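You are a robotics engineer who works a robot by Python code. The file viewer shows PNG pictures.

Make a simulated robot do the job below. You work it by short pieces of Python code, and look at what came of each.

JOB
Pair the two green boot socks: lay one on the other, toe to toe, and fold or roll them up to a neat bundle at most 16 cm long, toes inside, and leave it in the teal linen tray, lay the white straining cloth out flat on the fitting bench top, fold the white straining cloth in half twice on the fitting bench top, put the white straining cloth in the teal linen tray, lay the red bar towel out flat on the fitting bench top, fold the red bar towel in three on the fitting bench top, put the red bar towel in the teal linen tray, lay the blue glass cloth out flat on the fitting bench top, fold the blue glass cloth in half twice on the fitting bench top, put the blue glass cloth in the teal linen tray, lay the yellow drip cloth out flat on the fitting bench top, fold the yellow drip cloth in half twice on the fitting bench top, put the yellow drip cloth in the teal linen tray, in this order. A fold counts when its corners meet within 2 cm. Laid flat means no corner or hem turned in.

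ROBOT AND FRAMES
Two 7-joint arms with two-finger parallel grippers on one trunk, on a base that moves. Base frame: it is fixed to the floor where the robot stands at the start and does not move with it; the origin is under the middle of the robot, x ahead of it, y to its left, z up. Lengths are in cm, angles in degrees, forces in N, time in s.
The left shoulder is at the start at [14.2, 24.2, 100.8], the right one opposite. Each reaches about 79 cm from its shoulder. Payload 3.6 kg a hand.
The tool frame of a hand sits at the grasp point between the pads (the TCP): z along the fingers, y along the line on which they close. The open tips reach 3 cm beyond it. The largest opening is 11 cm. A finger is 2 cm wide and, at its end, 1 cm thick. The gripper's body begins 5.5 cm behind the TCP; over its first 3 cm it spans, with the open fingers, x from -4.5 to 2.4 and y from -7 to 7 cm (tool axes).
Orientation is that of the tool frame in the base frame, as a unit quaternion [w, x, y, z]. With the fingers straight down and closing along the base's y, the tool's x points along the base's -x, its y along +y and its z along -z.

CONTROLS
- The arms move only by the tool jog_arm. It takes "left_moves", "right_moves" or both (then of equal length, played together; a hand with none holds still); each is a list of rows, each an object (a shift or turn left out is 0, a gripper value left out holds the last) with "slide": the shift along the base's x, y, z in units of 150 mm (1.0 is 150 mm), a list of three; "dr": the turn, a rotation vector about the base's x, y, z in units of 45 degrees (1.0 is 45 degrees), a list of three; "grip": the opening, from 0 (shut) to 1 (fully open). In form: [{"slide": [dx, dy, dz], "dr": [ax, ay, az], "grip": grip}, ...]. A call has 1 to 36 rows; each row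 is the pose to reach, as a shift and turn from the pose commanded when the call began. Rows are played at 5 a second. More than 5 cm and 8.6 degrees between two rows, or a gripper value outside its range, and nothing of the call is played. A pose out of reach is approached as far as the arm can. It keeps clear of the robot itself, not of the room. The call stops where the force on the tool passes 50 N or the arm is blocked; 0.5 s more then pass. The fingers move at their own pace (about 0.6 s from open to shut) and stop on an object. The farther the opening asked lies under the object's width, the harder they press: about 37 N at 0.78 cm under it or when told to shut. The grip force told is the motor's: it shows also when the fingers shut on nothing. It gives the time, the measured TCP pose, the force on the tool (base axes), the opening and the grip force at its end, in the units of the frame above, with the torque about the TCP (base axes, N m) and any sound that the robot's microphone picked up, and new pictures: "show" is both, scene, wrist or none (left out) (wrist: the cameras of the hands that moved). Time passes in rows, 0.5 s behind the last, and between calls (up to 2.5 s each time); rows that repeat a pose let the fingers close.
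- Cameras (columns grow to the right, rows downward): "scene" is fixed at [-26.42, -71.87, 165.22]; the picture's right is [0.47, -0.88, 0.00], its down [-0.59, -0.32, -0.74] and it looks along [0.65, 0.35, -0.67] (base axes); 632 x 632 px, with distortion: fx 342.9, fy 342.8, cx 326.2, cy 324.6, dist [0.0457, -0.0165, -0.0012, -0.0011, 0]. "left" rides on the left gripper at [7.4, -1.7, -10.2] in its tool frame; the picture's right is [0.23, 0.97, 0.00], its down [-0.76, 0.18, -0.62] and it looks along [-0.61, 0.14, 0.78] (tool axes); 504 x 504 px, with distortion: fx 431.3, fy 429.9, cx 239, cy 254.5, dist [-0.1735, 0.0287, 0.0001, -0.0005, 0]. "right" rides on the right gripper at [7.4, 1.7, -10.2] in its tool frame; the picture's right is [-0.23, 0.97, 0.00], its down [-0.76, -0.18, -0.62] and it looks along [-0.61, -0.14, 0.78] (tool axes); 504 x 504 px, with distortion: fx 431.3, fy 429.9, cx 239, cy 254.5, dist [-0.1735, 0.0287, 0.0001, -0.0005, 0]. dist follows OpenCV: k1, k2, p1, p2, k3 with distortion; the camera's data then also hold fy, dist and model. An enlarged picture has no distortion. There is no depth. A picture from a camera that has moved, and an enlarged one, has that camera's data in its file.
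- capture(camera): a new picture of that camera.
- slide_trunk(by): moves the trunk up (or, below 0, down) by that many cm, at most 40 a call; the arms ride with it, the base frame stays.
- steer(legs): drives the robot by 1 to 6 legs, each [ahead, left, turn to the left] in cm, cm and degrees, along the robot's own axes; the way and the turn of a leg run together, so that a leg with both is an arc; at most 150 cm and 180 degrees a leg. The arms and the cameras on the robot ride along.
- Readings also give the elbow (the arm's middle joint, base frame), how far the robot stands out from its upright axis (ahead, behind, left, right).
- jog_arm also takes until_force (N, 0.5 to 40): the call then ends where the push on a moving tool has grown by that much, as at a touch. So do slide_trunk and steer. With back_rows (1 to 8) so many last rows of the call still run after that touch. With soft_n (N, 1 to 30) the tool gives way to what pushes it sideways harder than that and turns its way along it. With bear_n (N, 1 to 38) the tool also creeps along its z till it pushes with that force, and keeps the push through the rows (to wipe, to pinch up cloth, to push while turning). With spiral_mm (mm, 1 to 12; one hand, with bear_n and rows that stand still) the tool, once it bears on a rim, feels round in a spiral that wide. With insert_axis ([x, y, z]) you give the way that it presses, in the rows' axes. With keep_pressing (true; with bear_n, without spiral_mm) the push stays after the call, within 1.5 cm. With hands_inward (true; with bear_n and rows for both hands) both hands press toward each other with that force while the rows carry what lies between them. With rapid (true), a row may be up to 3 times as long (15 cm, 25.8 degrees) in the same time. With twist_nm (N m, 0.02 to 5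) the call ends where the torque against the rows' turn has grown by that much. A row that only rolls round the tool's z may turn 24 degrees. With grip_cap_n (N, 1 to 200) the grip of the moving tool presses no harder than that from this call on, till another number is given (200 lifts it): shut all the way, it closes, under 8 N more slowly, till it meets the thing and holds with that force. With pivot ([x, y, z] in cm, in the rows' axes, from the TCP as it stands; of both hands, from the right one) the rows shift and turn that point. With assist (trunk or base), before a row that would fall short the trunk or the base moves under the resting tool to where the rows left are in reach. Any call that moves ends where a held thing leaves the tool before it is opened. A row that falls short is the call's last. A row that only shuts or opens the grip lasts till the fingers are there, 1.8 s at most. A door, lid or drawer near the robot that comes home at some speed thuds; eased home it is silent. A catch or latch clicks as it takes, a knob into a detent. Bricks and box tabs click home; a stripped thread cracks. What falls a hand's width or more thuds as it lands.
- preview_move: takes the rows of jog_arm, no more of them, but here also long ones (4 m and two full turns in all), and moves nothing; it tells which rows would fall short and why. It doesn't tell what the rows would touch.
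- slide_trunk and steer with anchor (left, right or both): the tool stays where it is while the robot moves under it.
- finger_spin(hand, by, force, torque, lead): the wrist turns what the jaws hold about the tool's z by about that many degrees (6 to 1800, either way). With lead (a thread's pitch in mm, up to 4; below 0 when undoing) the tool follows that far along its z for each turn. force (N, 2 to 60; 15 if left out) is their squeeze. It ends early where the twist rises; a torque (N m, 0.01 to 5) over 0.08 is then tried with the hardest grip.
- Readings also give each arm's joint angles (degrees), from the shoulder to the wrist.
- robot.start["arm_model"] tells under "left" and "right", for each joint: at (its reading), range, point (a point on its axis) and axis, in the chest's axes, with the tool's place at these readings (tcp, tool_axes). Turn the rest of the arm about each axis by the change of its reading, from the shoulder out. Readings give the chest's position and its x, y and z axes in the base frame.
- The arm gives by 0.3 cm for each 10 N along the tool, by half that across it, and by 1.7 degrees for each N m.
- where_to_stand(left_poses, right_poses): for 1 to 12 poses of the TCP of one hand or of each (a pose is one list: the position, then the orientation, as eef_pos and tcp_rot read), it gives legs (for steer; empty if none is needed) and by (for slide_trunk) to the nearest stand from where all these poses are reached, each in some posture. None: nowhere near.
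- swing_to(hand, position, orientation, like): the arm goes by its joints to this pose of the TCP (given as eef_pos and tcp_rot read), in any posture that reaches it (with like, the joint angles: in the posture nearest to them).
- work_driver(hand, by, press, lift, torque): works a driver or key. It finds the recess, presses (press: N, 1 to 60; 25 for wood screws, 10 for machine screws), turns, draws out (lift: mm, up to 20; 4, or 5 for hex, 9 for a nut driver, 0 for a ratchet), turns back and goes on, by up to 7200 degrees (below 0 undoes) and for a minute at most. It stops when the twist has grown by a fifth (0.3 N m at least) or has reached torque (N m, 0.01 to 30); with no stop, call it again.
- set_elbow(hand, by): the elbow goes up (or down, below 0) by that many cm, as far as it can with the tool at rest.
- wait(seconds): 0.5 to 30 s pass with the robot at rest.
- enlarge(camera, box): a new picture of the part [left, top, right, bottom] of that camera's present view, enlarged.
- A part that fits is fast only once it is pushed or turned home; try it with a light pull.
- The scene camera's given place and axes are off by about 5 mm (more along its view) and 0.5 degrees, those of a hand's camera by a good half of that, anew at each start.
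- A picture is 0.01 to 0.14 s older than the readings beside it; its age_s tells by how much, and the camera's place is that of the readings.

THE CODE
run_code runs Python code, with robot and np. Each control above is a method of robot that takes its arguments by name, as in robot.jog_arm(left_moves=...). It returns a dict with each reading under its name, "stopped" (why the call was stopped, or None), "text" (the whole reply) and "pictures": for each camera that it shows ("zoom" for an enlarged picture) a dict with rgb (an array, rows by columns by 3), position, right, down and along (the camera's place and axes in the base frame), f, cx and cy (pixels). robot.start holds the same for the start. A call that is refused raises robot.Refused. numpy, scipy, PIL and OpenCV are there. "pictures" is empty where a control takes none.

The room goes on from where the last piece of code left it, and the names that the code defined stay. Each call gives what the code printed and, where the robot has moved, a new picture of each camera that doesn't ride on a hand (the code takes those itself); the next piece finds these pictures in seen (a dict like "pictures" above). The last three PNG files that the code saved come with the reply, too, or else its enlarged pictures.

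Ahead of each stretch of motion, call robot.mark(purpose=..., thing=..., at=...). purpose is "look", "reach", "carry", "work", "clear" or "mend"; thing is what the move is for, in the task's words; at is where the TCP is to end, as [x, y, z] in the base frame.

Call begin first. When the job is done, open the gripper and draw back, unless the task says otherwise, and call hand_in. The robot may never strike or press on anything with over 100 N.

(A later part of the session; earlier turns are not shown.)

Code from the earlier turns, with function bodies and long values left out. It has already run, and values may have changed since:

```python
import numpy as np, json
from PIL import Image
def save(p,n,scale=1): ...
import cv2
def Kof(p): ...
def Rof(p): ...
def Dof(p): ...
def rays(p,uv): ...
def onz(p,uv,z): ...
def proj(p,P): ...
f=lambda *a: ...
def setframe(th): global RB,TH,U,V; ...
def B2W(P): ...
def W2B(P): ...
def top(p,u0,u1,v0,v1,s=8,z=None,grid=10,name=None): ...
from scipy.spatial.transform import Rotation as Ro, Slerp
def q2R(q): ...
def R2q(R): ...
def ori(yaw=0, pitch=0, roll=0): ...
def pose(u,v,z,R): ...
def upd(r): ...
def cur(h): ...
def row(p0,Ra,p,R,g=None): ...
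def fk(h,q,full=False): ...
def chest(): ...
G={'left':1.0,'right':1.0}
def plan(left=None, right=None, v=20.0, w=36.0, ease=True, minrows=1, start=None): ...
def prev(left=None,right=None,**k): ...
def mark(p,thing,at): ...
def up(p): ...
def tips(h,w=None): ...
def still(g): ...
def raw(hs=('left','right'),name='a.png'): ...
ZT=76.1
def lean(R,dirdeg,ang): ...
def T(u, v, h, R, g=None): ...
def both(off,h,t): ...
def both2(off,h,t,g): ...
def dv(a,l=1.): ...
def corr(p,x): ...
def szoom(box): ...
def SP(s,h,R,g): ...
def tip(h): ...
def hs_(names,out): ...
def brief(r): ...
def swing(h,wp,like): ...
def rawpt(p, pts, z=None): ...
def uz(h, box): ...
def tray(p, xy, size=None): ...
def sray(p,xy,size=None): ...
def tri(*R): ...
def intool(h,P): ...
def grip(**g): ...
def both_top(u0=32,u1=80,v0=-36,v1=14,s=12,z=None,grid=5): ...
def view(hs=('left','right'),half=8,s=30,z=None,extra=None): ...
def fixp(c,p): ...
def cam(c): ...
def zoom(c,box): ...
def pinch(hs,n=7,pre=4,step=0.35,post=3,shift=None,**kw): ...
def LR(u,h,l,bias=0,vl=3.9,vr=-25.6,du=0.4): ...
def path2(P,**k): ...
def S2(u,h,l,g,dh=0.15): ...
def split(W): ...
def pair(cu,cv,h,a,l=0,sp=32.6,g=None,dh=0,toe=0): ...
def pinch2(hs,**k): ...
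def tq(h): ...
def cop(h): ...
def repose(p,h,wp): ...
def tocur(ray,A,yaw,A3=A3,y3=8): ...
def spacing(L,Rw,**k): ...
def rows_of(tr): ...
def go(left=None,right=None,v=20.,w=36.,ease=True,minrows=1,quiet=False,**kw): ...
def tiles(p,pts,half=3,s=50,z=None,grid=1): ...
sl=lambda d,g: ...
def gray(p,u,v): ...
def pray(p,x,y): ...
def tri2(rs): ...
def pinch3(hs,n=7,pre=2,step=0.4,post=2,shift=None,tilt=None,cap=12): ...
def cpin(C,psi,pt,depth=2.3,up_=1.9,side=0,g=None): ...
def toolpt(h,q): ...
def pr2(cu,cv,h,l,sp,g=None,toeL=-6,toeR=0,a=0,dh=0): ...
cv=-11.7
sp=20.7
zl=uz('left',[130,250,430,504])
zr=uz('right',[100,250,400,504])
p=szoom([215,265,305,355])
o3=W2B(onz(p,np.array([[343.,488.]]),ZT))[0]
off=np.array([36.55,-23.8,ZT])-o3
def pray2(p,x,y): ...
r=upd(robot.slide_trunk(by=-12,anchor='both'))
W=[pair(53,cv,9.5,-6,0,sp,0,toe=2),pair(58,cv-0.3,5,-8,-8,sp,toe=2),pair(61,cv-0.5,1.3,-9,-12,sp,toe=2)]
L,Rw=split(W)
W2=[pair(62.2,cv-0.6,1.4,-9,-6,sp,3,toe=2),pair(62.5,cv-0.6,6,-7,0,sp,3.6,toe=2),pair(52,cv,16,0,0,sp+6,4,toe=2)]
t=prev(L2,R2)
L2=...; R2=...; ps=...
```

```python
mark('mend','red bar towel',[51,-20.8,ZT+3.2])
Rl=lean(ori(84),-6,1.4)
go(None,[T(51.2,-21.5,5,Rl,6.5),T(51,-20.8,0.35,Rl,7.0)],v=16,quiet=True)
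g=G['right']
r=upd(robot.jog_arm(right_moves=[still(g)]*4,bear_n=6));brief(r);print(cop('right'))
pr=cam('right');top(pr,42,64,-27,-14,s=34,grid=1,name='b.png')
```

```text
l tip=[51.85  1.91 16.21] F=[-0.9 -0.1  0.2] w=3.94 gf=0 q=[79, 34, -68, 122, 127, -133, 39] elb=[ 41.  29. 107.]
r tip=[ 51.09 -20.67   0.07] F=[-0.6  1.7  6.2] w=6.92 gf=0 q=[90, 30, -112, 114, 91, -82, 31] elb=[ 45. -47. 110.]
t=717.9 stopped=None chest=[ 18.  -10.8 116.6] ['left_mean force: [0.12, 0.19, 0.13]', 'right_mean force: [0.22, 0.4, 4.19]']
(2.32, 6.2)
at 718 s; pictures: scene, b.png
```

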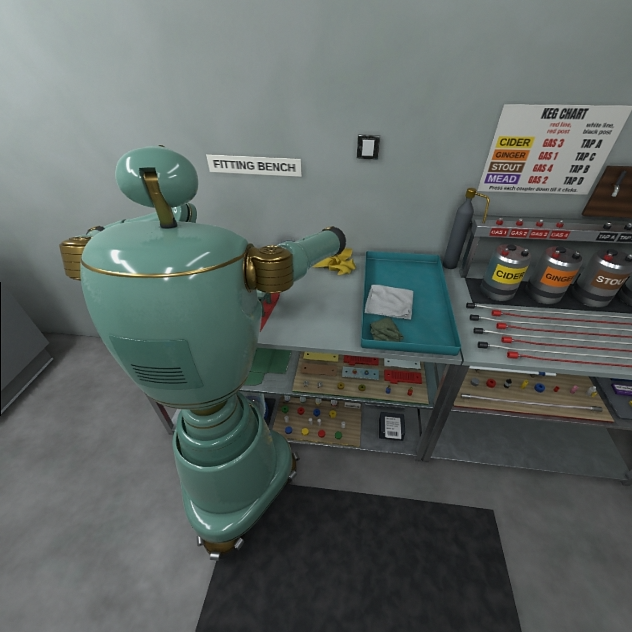

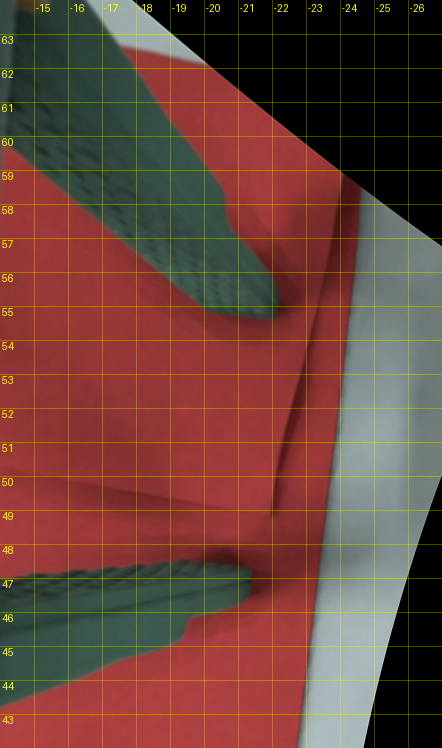

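```python
def spread(h,dg,ang,fix=1,tilt=0,n=6,N=5,**kw):
    # open by dg cm while the hand shifts so that the finger on the side opposite to 'ang' keeps still
    g=G[h];e=dv(ang,fix*dg/2);rows=[]
    for k in range(1,N+1):
        d=sl([e[0]*k/N,e[1]*k/N,0],g+dg/11*k/N);d['dr']=[float(x) for x in np.degrees(lean(Ro.identity(),ang,tilt*k/N+1e-6).as_rotvec())/45];rows.append(d)
    r=upd(robot.jog_arm(**{h+'_moves':rows},bear_n=n,**kw));G[h]=g+dg/11;print(cop(h),tip(h).round(2));return r
r=spread('right',2.0,-10,tilt=-0.45)
mark('reach','red bar towel',[43,-21,ZT+13])
go([T(46,2,14,ori(-96),5.2)]*2,[T(52,-21,3.5,ori(84),8.5),T(46,-23,14,ori(84),5.2)],v=16)
ps=both_top(34,68,-28,6,20,None,2)
```

```text
(0.99, 6.5) [ 52.07 -20.93   0.09]
l tip=[46.05  1.84 13.8 ] F=[-1.3  0.5  0.6] w=5.23 gf=0 q=[76, 35, -73, 133, 125, -133, 44] elb=[ 40.  30. 106.]
r tip=[ 46.1  -22.84  14.05] F=[-0.3  0.6 -0.4] w=6.61 gf=0 q=[111, 37, -109, 136, 112, -90, 42] elb=[ 44. -51. 120.]
t=721.2 stopped=None chest=[ 18.1 -10.8 116.4] []
at 721 s; pictures: scene, t2.png, a.png, b.png
```

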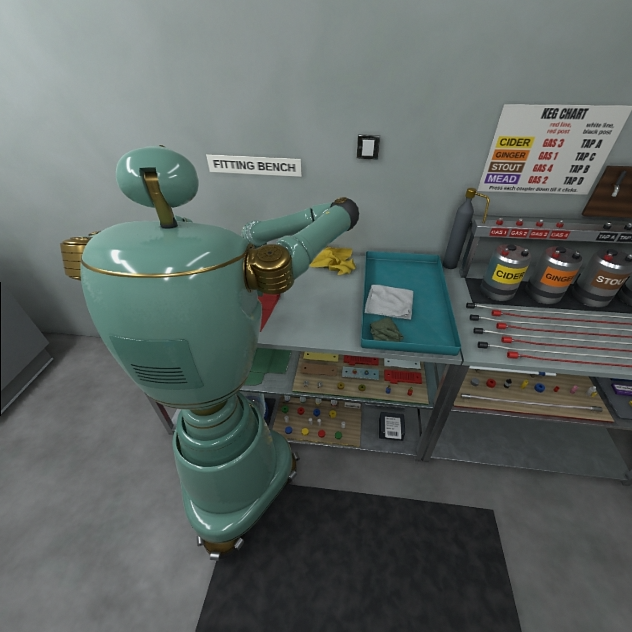

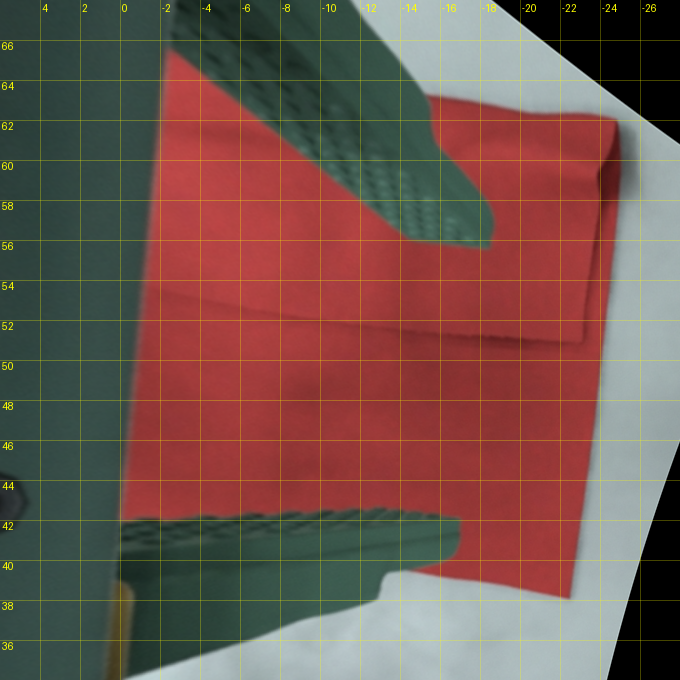

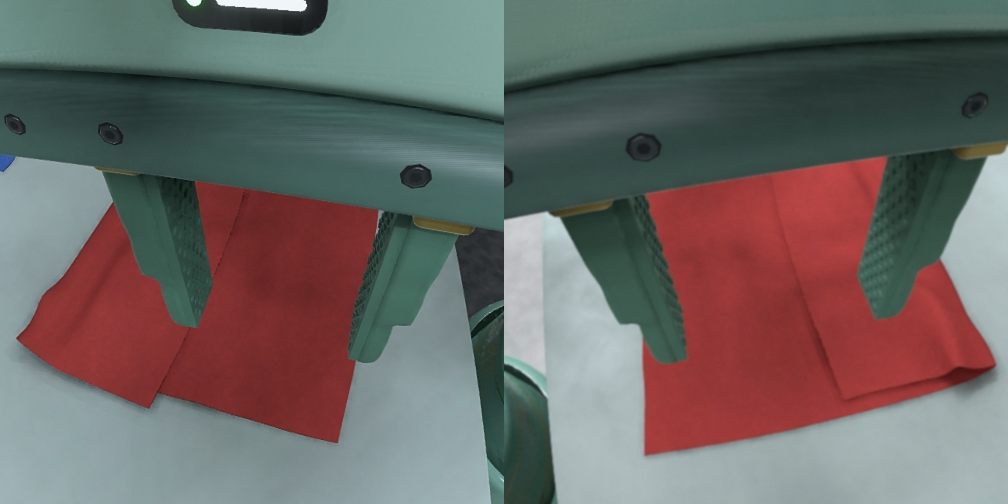

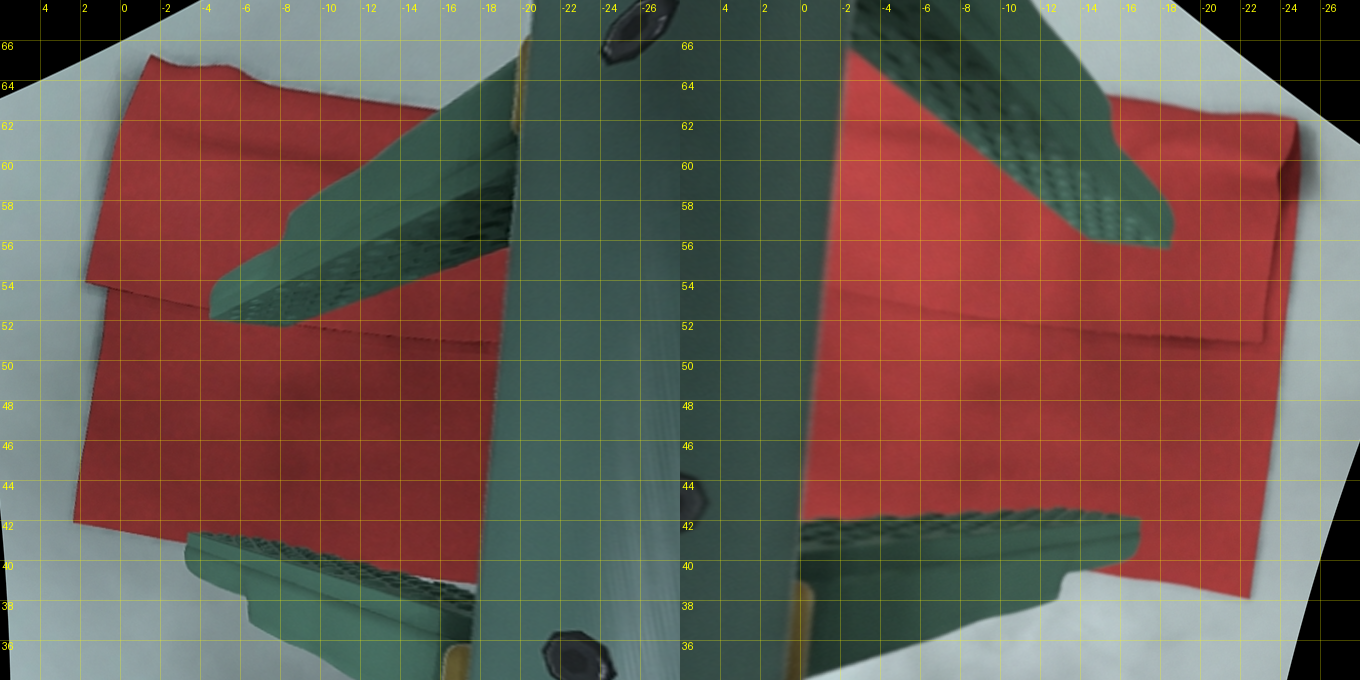

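```python
mark('reach','red bar towel',[43,0.2,ZT+3.2])
a=-8.5;sp=21.3
W=[pair(42,-10.35,4.5,a,1.2,sp+0.5,4.9,toe=1),pair(41.5,-10.35,0.35,a,1.2,sp,4.9,toe=1)]
L,Rw=split(W);t=prev(L,Rw)
if 'every' in t:
    go(L,Rw,v=14,quiet=True)
    r=upd(robot.jog_arm(left_moves=[still(G['left'])]*4,right_moves=[still(G['right'])]*4,bear_n=7));brief(r);print(cop('left'),cop('right'))
    ps=view(half=5,s=50)
```

```text
5 rows: every row is in reach
l tip=[43.12 -0.13 -0.15] F=[-1.  -2.1 11.2] w=4.94 gf=0 q=[45, 32, -70, 127, 88, -128, 26] elb=[32. 28. 94.]
r tip=[ 39.6  -20.91  -0.01] F=[0.4 0.7 6.6] w=5.15 gf=1 q=[87, 29, -120, 133, 78, -88, 59] elb=[ 45. -47. 109.]
t=725.8 stopped=None chest=[ 18.  -10.8 116.5] ['left_mean force: [-0.34, -0.37, 5.65]', 'right_mean force: [0.54, 0.02, 6.48]']
(0.47, 11.2) (0.76, 6.6)
at 726 s; pictures: scene, t.png, a.png, b.png
```

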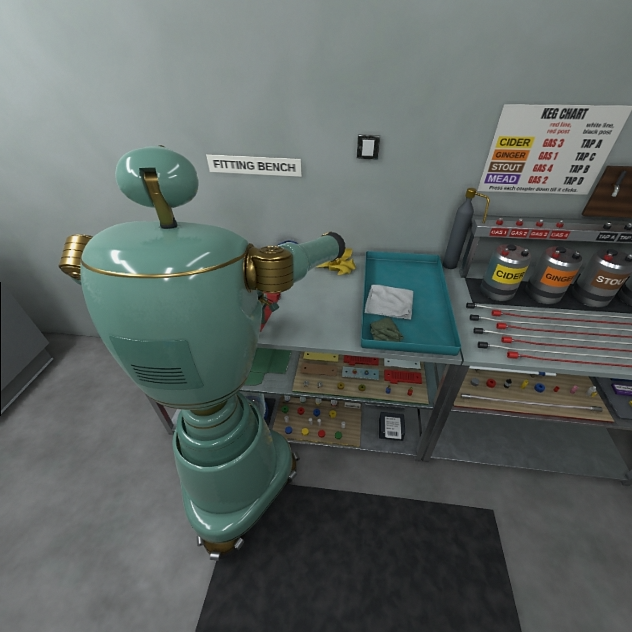

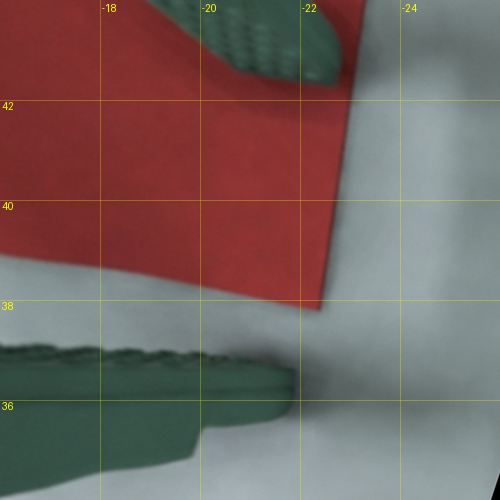

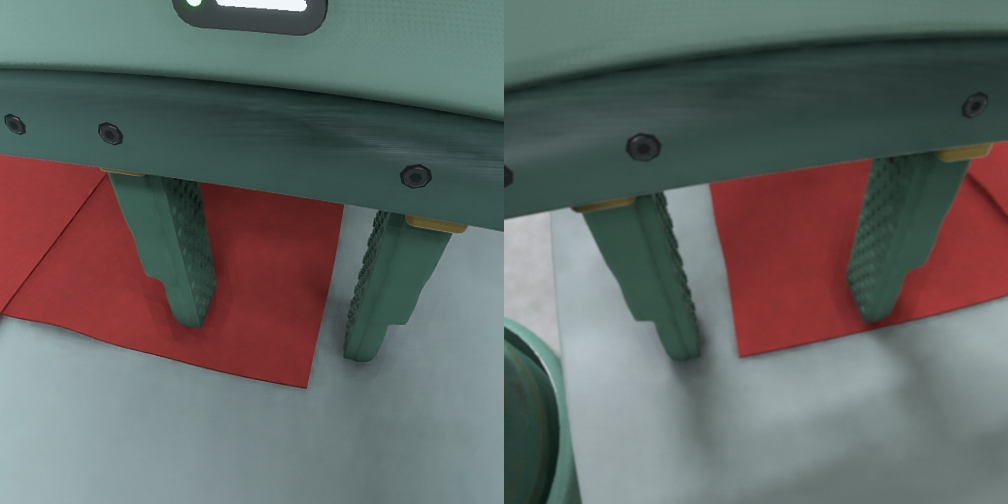

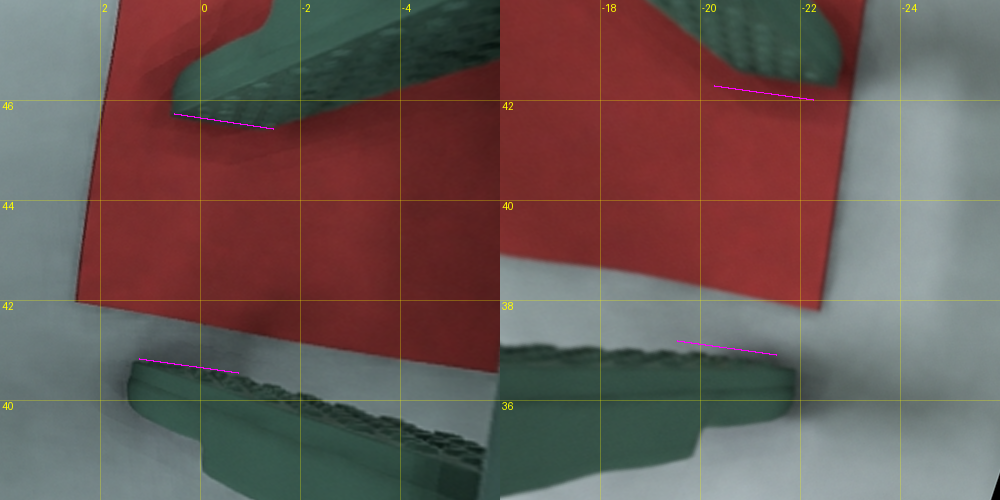

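```python
mark('work','red bar towel',[60,-2.5,ZT+4.5])
sh=dv(a,2.35)
r=pinch3(['left','right'],n=7,pre=1,step=0.5,shift={'left':sh,'right':sh},tilt={'left':(a,0.3)},cap=14)
a_=up(uz('left',[150,230,420,450]));b_=up(uz('right',[150,230,420,450]))
Image.fromarray(np.clip(np.hstack([a_,b_])*1.4,0,255).astype('u1')).save('c.png')
```

```text
l tip=[45.51 -0.41  0.07] F=[ 0.5 -0.   6.5] w=0.28 gf=38 q=[47, 31, -69, 123, 88, -127, 23] elb=[33. 27. 94.]
r tip=[ 42.15 -21.34   0.  ] F=[ 0.6 -0.2  6.4] w=0.24 gf=24 q=[89, 31, -118, 130, 80, -85, 53] elb=[ 45. -48. 110.]
t=729.2 stopped=None chest=[ 18.1 -10.8 116.5] ['left_mean force: [-0.16, 0.26, 6.48]', 'right_mean force: [0.53, 0.02, 7.21]']
at 729 s; pictures: scene, c.png
```

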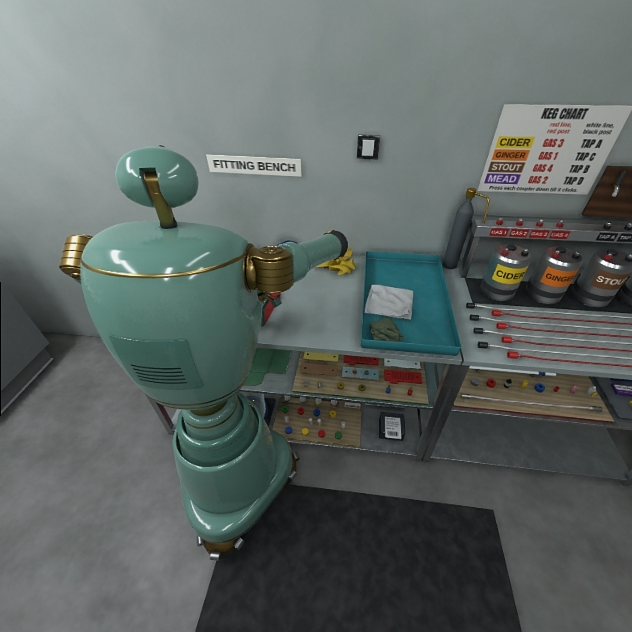

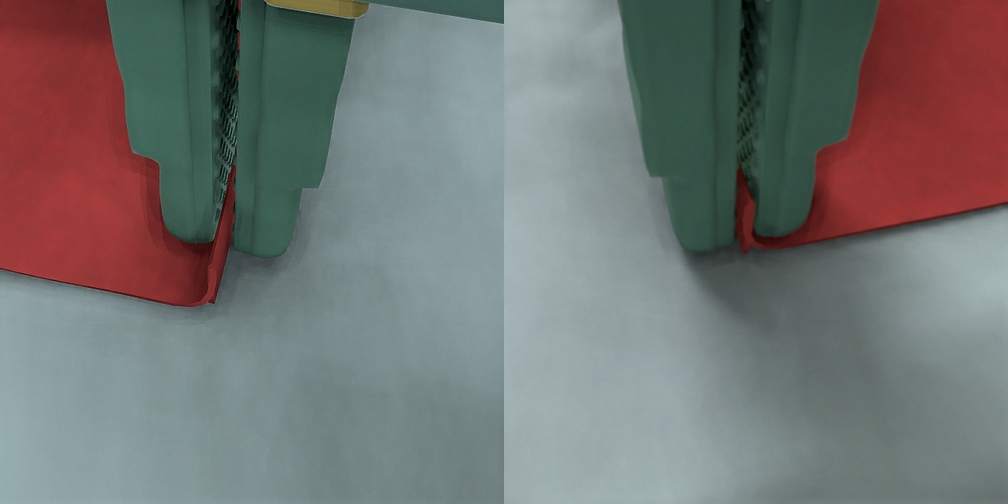

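```python
a=-9;sp=21.1
W=[pair(45,-11.0,3.8,a,-2,sp,0,toe=1),pair(48.5,-11.5,6.5,a,-8,sp,toe=1),pair(53.5,-12.1,6.3,a,-14,sp,toe=1),pair(57.5,-12.65,3.6,a,-18,sp,toe=1),pair(59,-12.85,1.3,a,-18,sp,toe=1)]
L,Rw=split(W);t=prev(L,Rw)
if 'every' in t:
    go(L,Rw,v=10,w=25)
    ps={h:cam(h) for h in('left','right')}
    Image.fromarray(np.hstack([np.clip(up(ps[h])*1.3,0,255).astype('u1') for h in ps])).save('a.png')
    for h,n in(('left','/tmp/t1.png'),('right','/tmp/t2.png')):top(ps[h],47,68,*((-10,5) if h=='left' else (-29,-14)),s=34,grid=1,name=n)
    hs_(['/tmp/t1.png','/tmp/t2.png'],'b.png')
```

```text
7 rows: every row is in reach
l tip=[60.56 -2.48  1.07] F=[-0.8 -1.  -0.8] w=0.24 gf=16 q=[67, 8, -64, 63, 112, -134, -2] elb=[ 42.  15. 100.]
r tip=[ 57.26 -23.45   0.99] F=[-0.2 -0.1  0. ] w=0.27 gf=16 q=[90, 28, -106, 85, 125, -88, 0] elb=[ 45. -47. 111.]
t=732.8 stopped=None chest=[ 18.2 -10.9 116.4] []
at 733 s; pictures: scene, t1.png, t2.png, b.png
```

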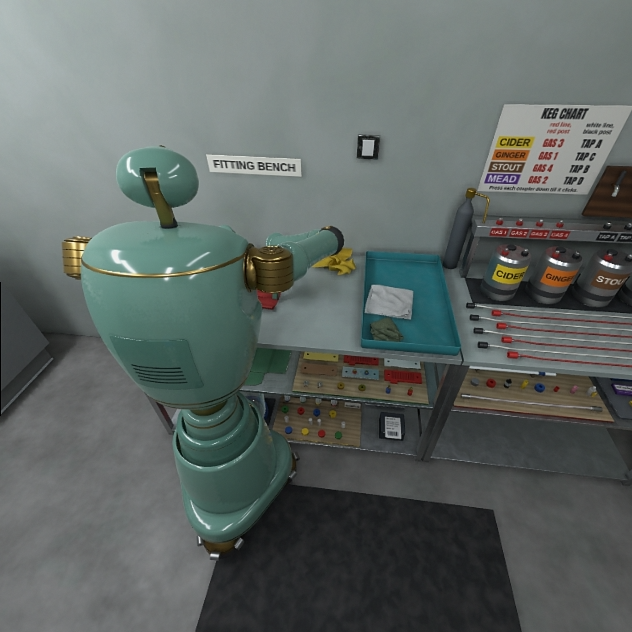

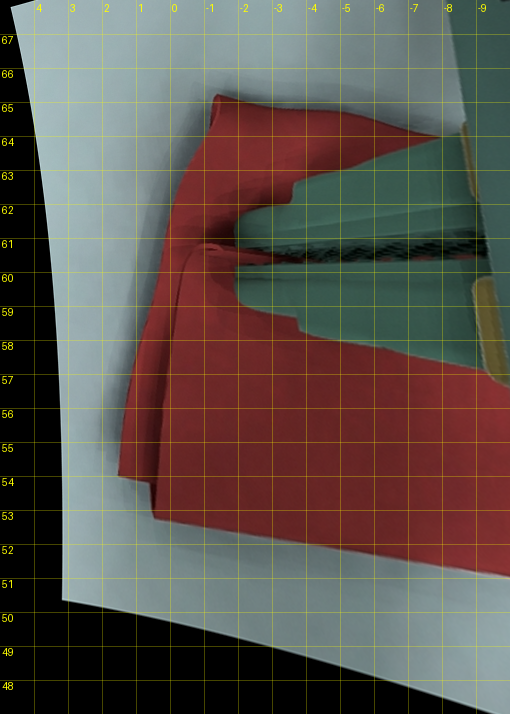

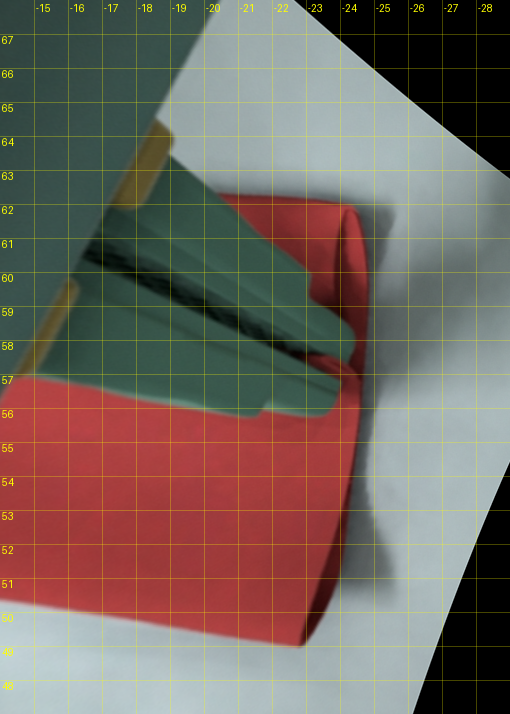

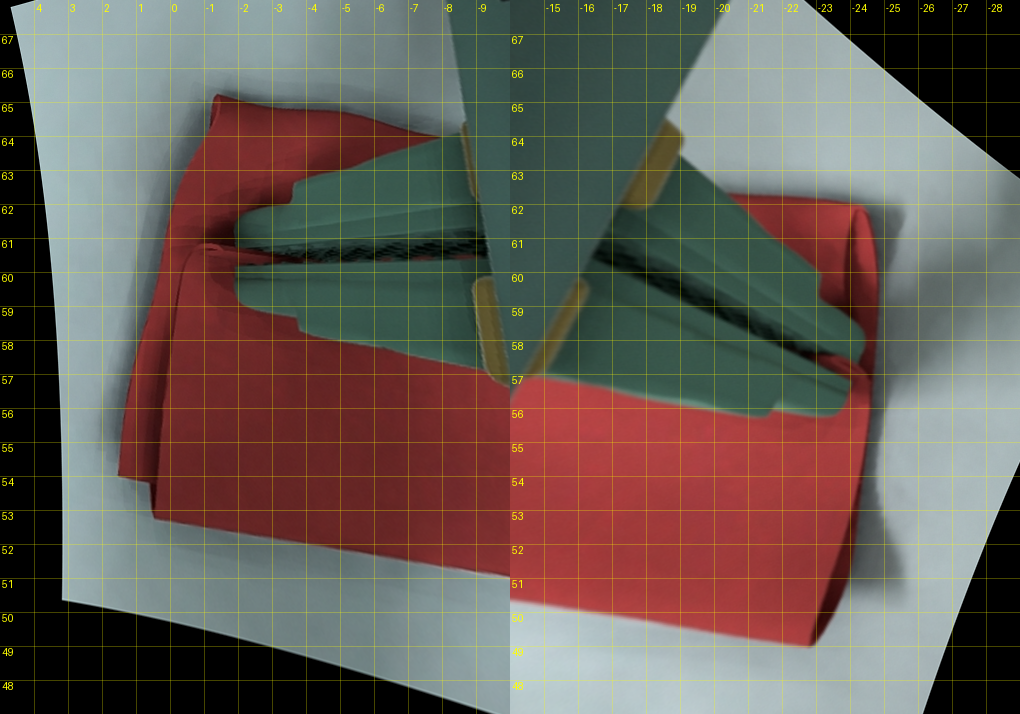

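```python
mark('clear','red bar towel',[58,0,ZT+17])
W=[pair(60.4,-13.05,1.3,a,-12,sp,3.0,toe=1),pair(63,-13.4,1.25,a,-4,sp,3.0,toe=1),pair(65.8,-13.8,1.6,a,4,sp,3.0,toe=1)]
L,Rw=split(W);go(L,Rw,v=4.5,minrows=7,quiet=True)
W=[pair(65.8,-13.8,6,a,2,sp,3.6,toe=1),pair(57,-12.6,15,a,0,sp+5,4.6,toe=1)]
L,Rw=split(W);go(L,Rw,v=18)
ps=both_top(46,70,-29,5,22,None,2)
```

```text
l tip=[59.27  0.19 14.86] F=[-0.1  1.   1. ] w=4.59 gf=0 q=[78, 26, -66, 104, 122, -134, 20] elb=[ 43.  26. 106.]
r tip=[ 55.03 -25.41  14.98] F=[ 0.   0.1 -0.1] w=4.56 gf=0 q=[112, 41, -108, 120, 117, -90, 24] elb=[ 42. -53. 121.]
t=736.5 stopped=None chest=[ 18.1 -10.8 116.4] []
at 736 s; pictures: scene, t2.png, a.png, b.png
```

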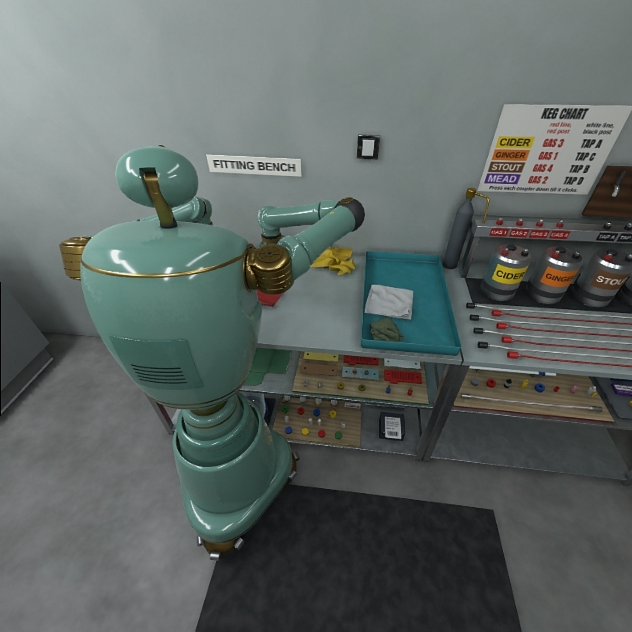

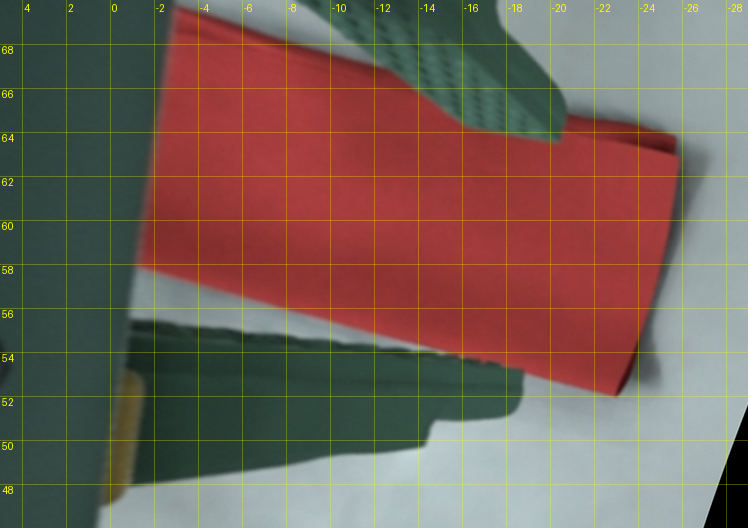

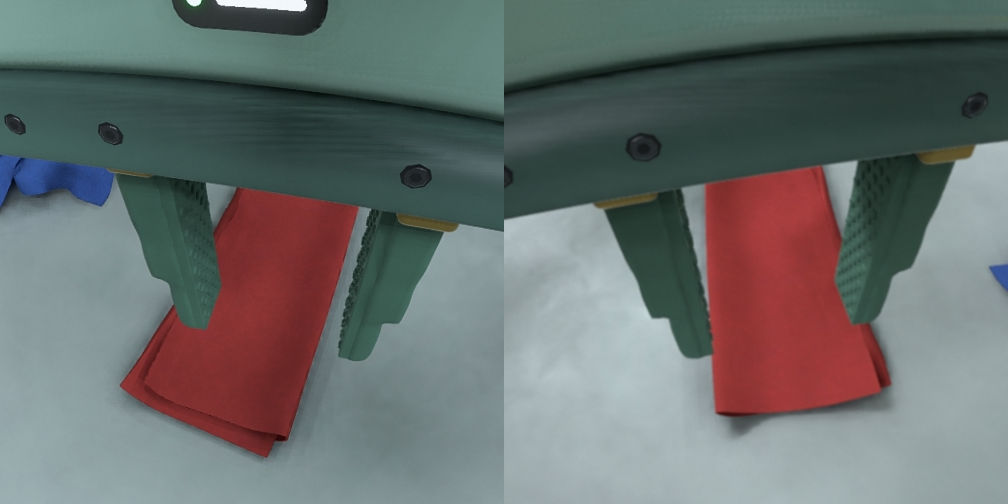

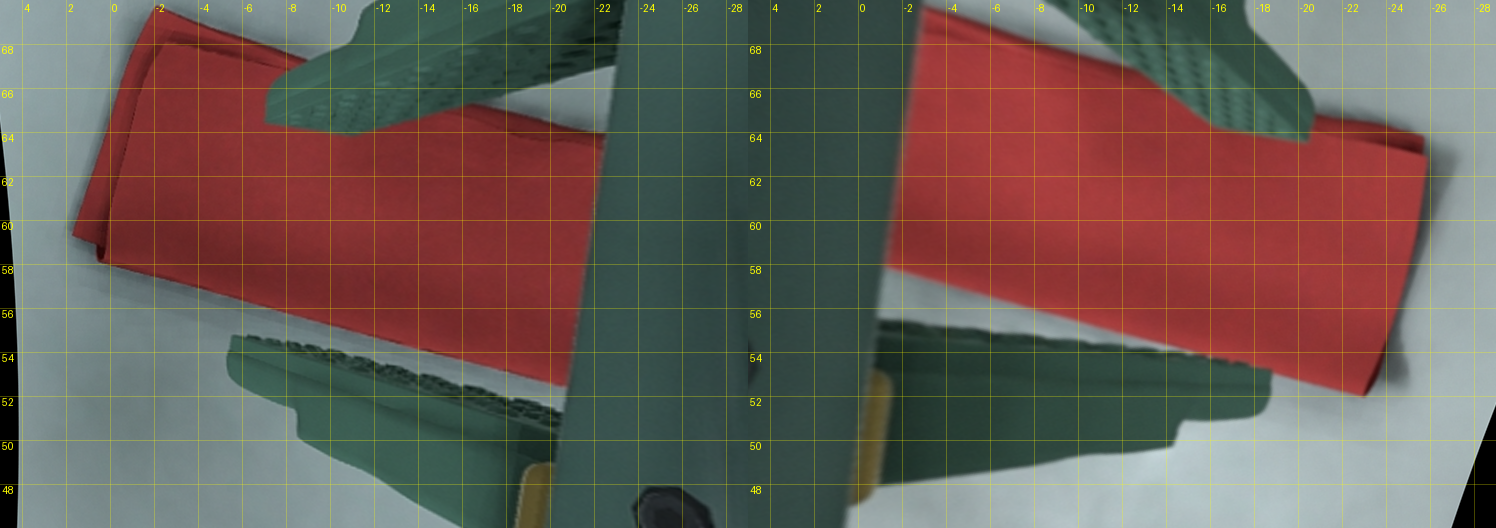

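```python
zl=uz('left',[100,330,320,480]);zr=uz('right',[190,320,410,460])
Image.fromarray(np.clip(np.hstack([up(zl),up(zr)])*1.4,0,255).astype('u1')).save('a.png')
top(zl,56,72,-6,3,s=45,grid=1,name='/tmp/t1.png',z=ZT+0.4);top(zr,50,66,-28,-19,s=45,grid=1,name='/tmp/t2.png',z=ZT+0.4);hs_(['/tmp/t1.png','/tmp/t2.png'],'b.png')
Image.fromarray(np.clip(np.hstack([up(zl),up(zr)])*1.4,0,255).astype('u1')).save('a.png')
p=szoom([245,275,295,315]);Image.fromarray(p['rgb']).save('c.png')
```

```text
at 736 s; pictures: b.png, a.png, c.png
```

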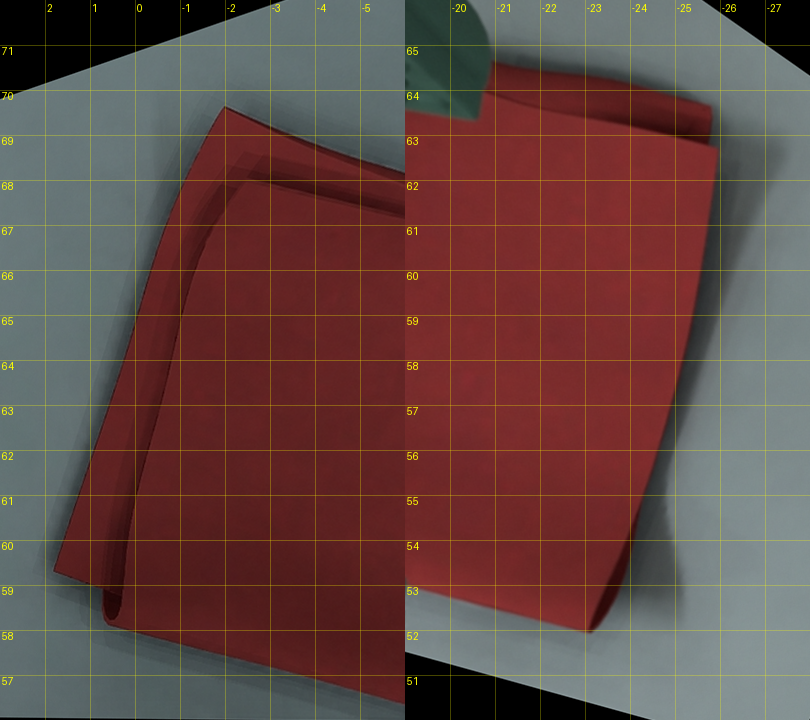

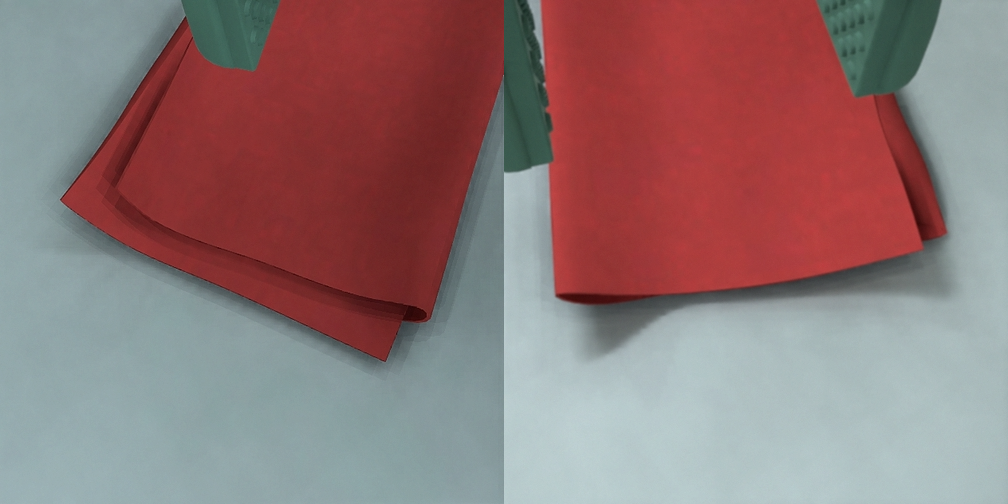

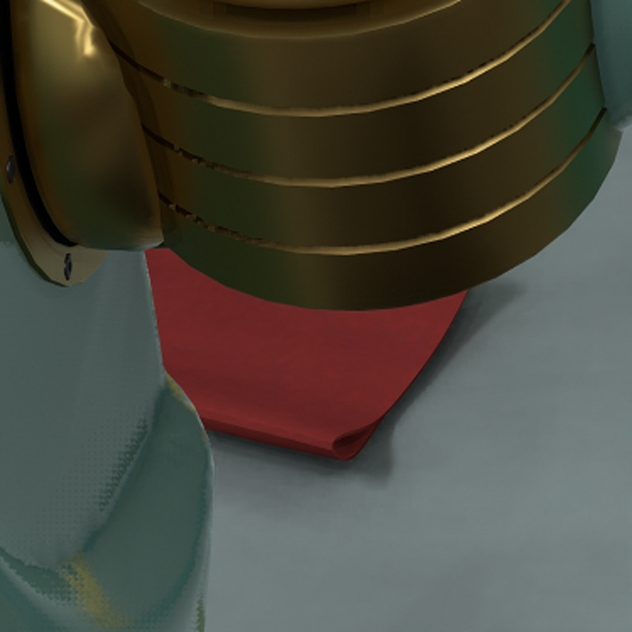

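```python
mark('mend','red bar towel',[66.7,-2.9,ZT+3.3])
a=-15
Rl=lean(ori(-90+a),a,-2.4)
go([T(66,-2.6,5,Rl,3.5),T(66.75,-2.9,0.5,Rl,3.4)],None,v=16,quiet=True)
g=G['left']
r=upd(robot.jog_arm(left_moves=[still(g)]*4,bear_n=6));brief(r);print(cop('left'))
ps=view(('left',),half=5,s=50)
```

```text
l tip=[66.64 -2.71  0.27] F=[-0.6 -1.3  7.4] w=3.41 gf=0 q=[65, 7, -59, 64, 88, -118, -21] elb=[ 42.  15. 100.]
r tip=[ 54.99 -25.45  14.97] F=[ 0.6  0.1 -0.6] w=4.56 gf=0 q=[112, 41, -108, 119, 118, -90, 24] elb=[ 42. -53. 121.]
t=739.4 stopped=None chest=[ 18.  -10.8 116.5] ['left_mean force: [0.64, -0.55, 4.0]', 'right_mean force: [0.28, -0.06, 0.15]']
(2.41, 7.4)
at 739 s; pictures: scene, t.png, a.png, b.png
```

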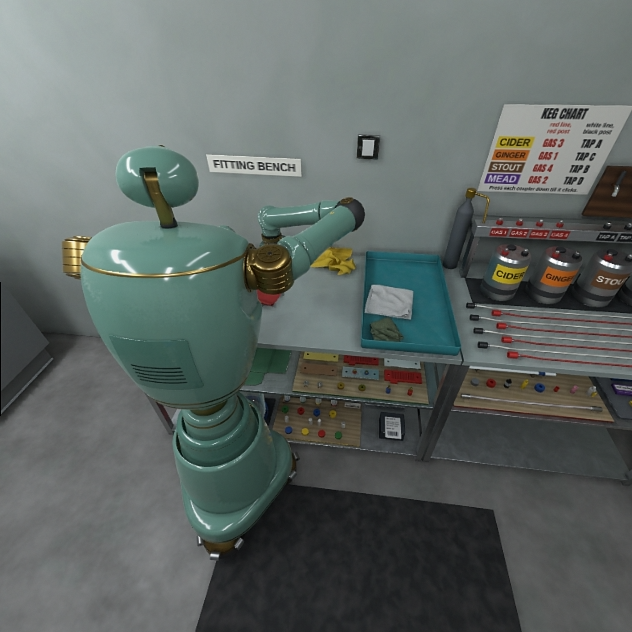

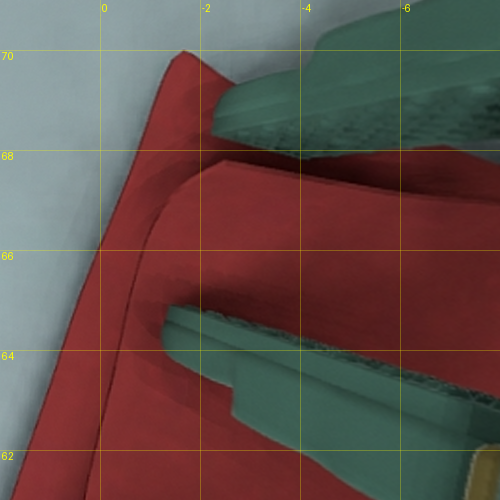

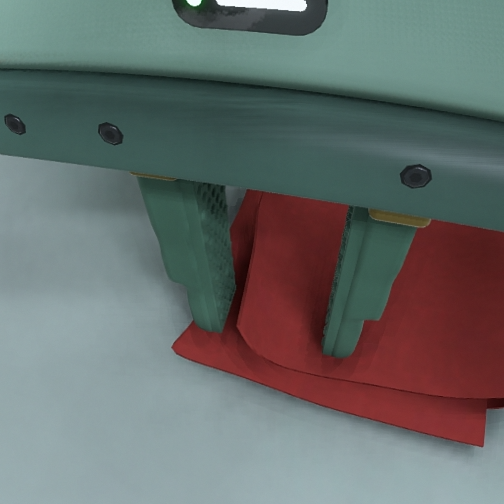

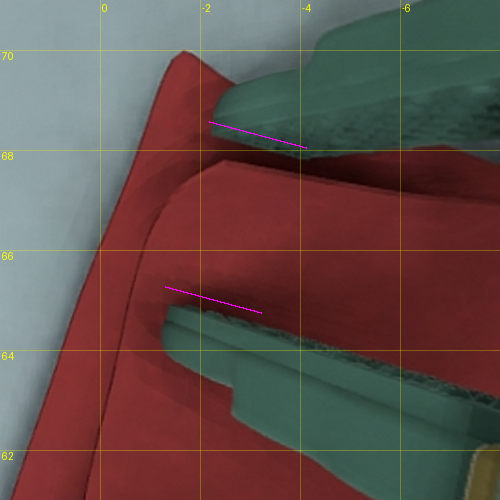

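```python
Rl=lean(ori(-90+a),a,-1.5)
go([T(66.9,-2.75,1.1,Rl,3.4),T(67.45,-2.95,1.0,Rl,3.1),T(67.45,-2.95,0.35,Rl,3.1)],None,v=4,minrows=4,quiet=True)
g=G['left']
r=upd(robot.jog_arm(left_moves=[still(g)]*3,bear_n=6));c=cop('left');print(c,tip('left'))
r=spread('left',-1.1,a+180,tilt=-float(np.clip((c[0]-0.5)*0.5,-0.8,0.8)),N=4)
z1=uz('left',[130,260,400,470])
mark('reach','red bar towel',[66,-2,ZT+12])
go([T(68,-3.1,3,Rl,2.4),T(64,-1,10,ori(-90+a),5.8)],[T(57,-25,13,ori(90+a),5.2),T(60,-24,10,ori(90+a),5.8)],v=16)
zl=uz('left',[60,300,380,504]);zr=uz('right',[60,280,420,504])
top(zl,56,72,-6,3,s=45,grid=1,name='/tmp/t1.png',z=ZT+0.4);top(zr,50,66,-28,-19,s=45,grid=1,name='/tmp/t2.png',z=ZT+0.4);hs_(['/tmp/t1.png','/tmp/t2.png'],'b.png')
Image.fromarray(np.clip(np.hstack([up(z1),up(zl),up(zr)])*1.4,0,255).astype('u1')).save('a.png')
```

```text
(-0.57, 5.3) [67.14 -2.96  0.2 ]
(-0.22, 9.1) [67.72 -3.27  0.11]
l tip=[64.28 -1.04  9.68] F=[0.4 0.7 0.2] w=5.79 gf=0 q=[71, 17, -60, 87, 107, -133, 0] elb=[ 43.  21. 103.]
r tip=[ 59.77 -24.3    9.95] F=[-0.1  0.1  0.4] w=5.77 gf=0 q=[105, 34, -109, 104, 114, -87, 22] elb=[ 45. -50. 118.]
t=745.0 stopped=None chest=[ 18.1 -10.8 116.4] []
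at 745 s; pictures: scene, t2.png, b.png, a.png
```

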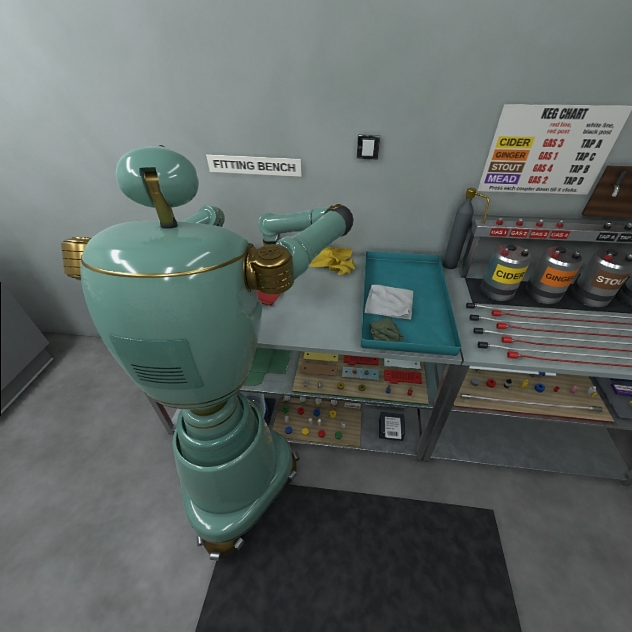

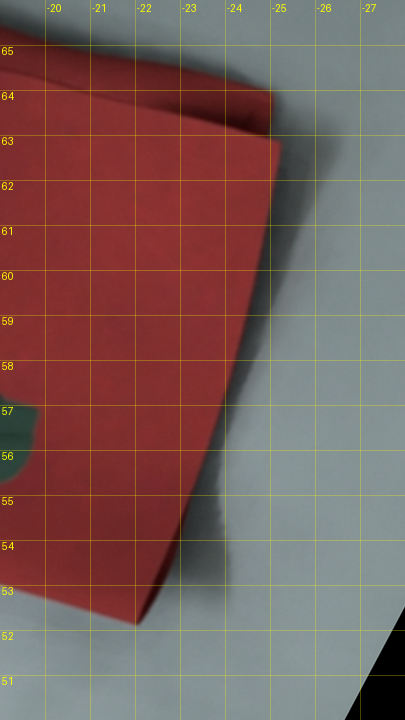

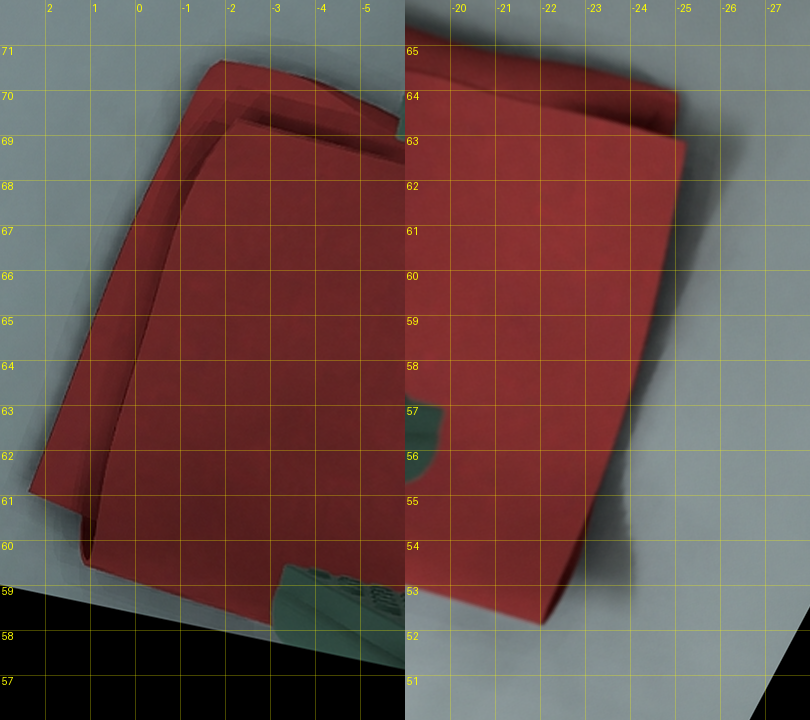

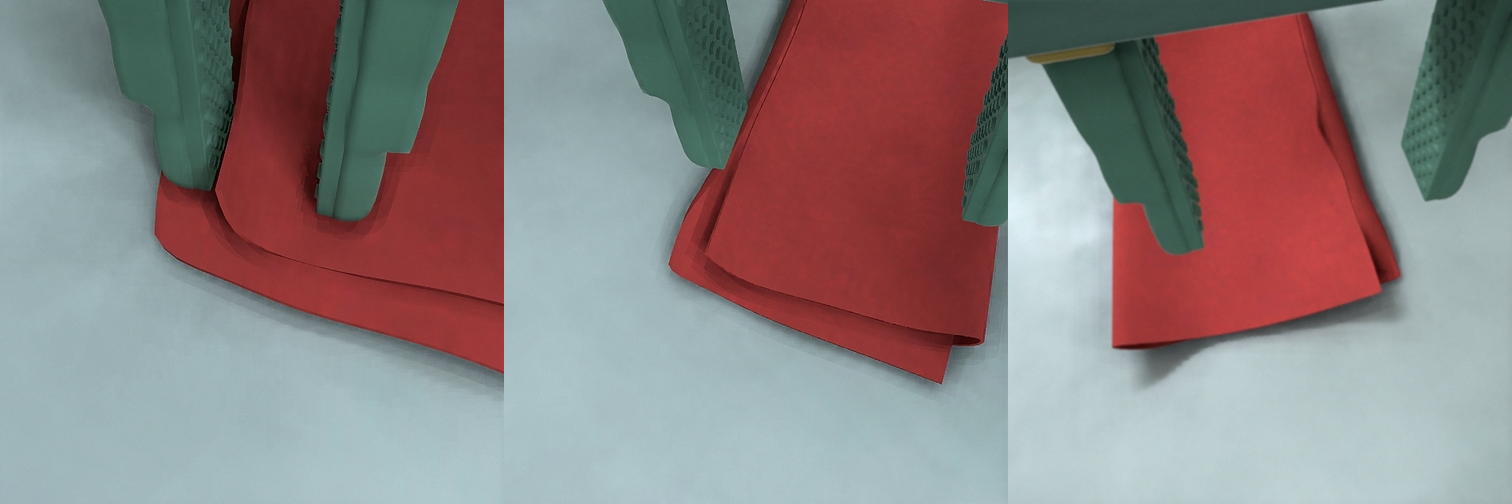

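```python
mark('look','red bar towel',[66,8,ZT+8])
L=[T(67.5,5,6,ori(-105,40),7.5)]
t=prev(L,None)
if 'every' in t:
    go(L,None,v=15)
    pl=cam('left');Image.fromarray(np.clip(up(pl)*1.3,0,255).astype('u1')).save('a.png')
    zl2=uz('left',[90,330,400,504]);Image.fromarray(np.clip(up(zl2)*1.6,0,255).astype('u1')).save('b.png')
```

```text
7 rows: every row is in reach
l tip=[67.27  5.01  6.09] F=[-0.2 -0.3  0.5] w=7.47 gf=0 q=[59, 22, -34, 61, 119, -118, -46] elb=[39. 24. 99.]
r tip=[ 59.75 -24.32   9.95] F=[ 0.1 -0.7 -1. ] w=5.77 gf=0 q=[105, 34, -109, 104, 114, -87, 22] elb=[ 45. -50. 118.]
t=747.8 stopped=None chest=[ 18.  -10.8 116.4] []
at 748 s; pictures: scene, a.png, b.png
```

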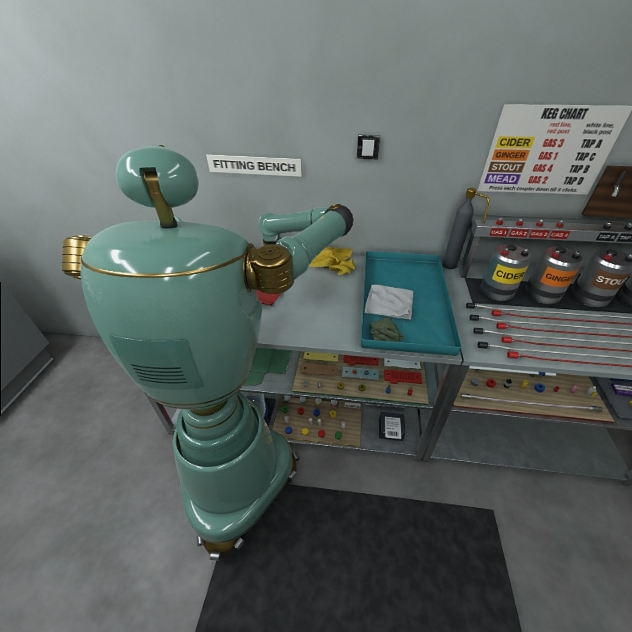

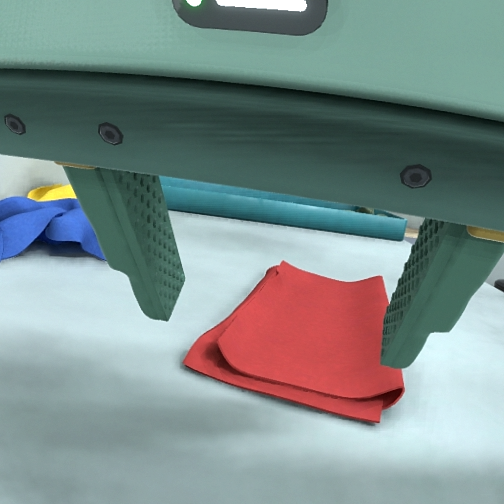

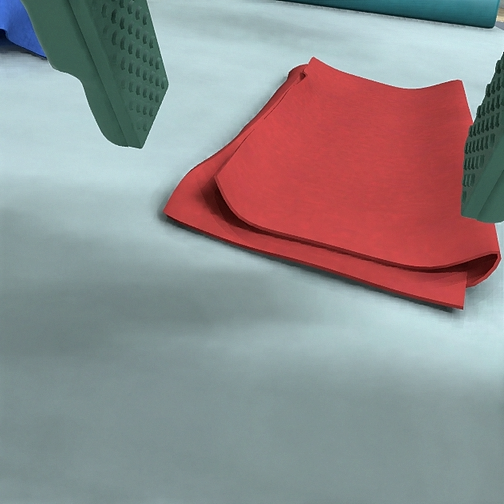

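```python
def grayz(p,u,v,z=0.4):
    o=W2B(np.array(p['position']));d=np.array([u,v,ZT+z])-o;return o,d/np.linalg.norm(d)
z3=uz('left',[160,320,420,440]);Image.fromarray(np.clip(cv2.resize(up(z3),None,fx=2,fy=2,interpolation=cv2.INTER_CUBIC)*1.6,0,255).astype('u1')).save('b.png')
for nm,uv,xy in (('flap corner',(61.08,2.38),(464,306)),('crease1',(70.6,-1.85),(165,211)),('T3 corner',(69.35,-2.2),(215,178)),('apex',(59.42,1.05),(501,258))):
    print(nm,tri(grayz(zl,*uv),tray(zl2,xy)))
```

```text
flap corner (array([61.11,  2.36,  0.35]), [0.04, 0.04])
crease1 (array([70.66, -1.91,  0.24]), [0.02, 0.02])
T3 corner (array([69.08, -1.66,  1.82]), [0.02, 0.02])
apex (array([59.71,  1.3 ,  1.49]), [0.04, 0.04])
at 748 s; pictures: b.png
```

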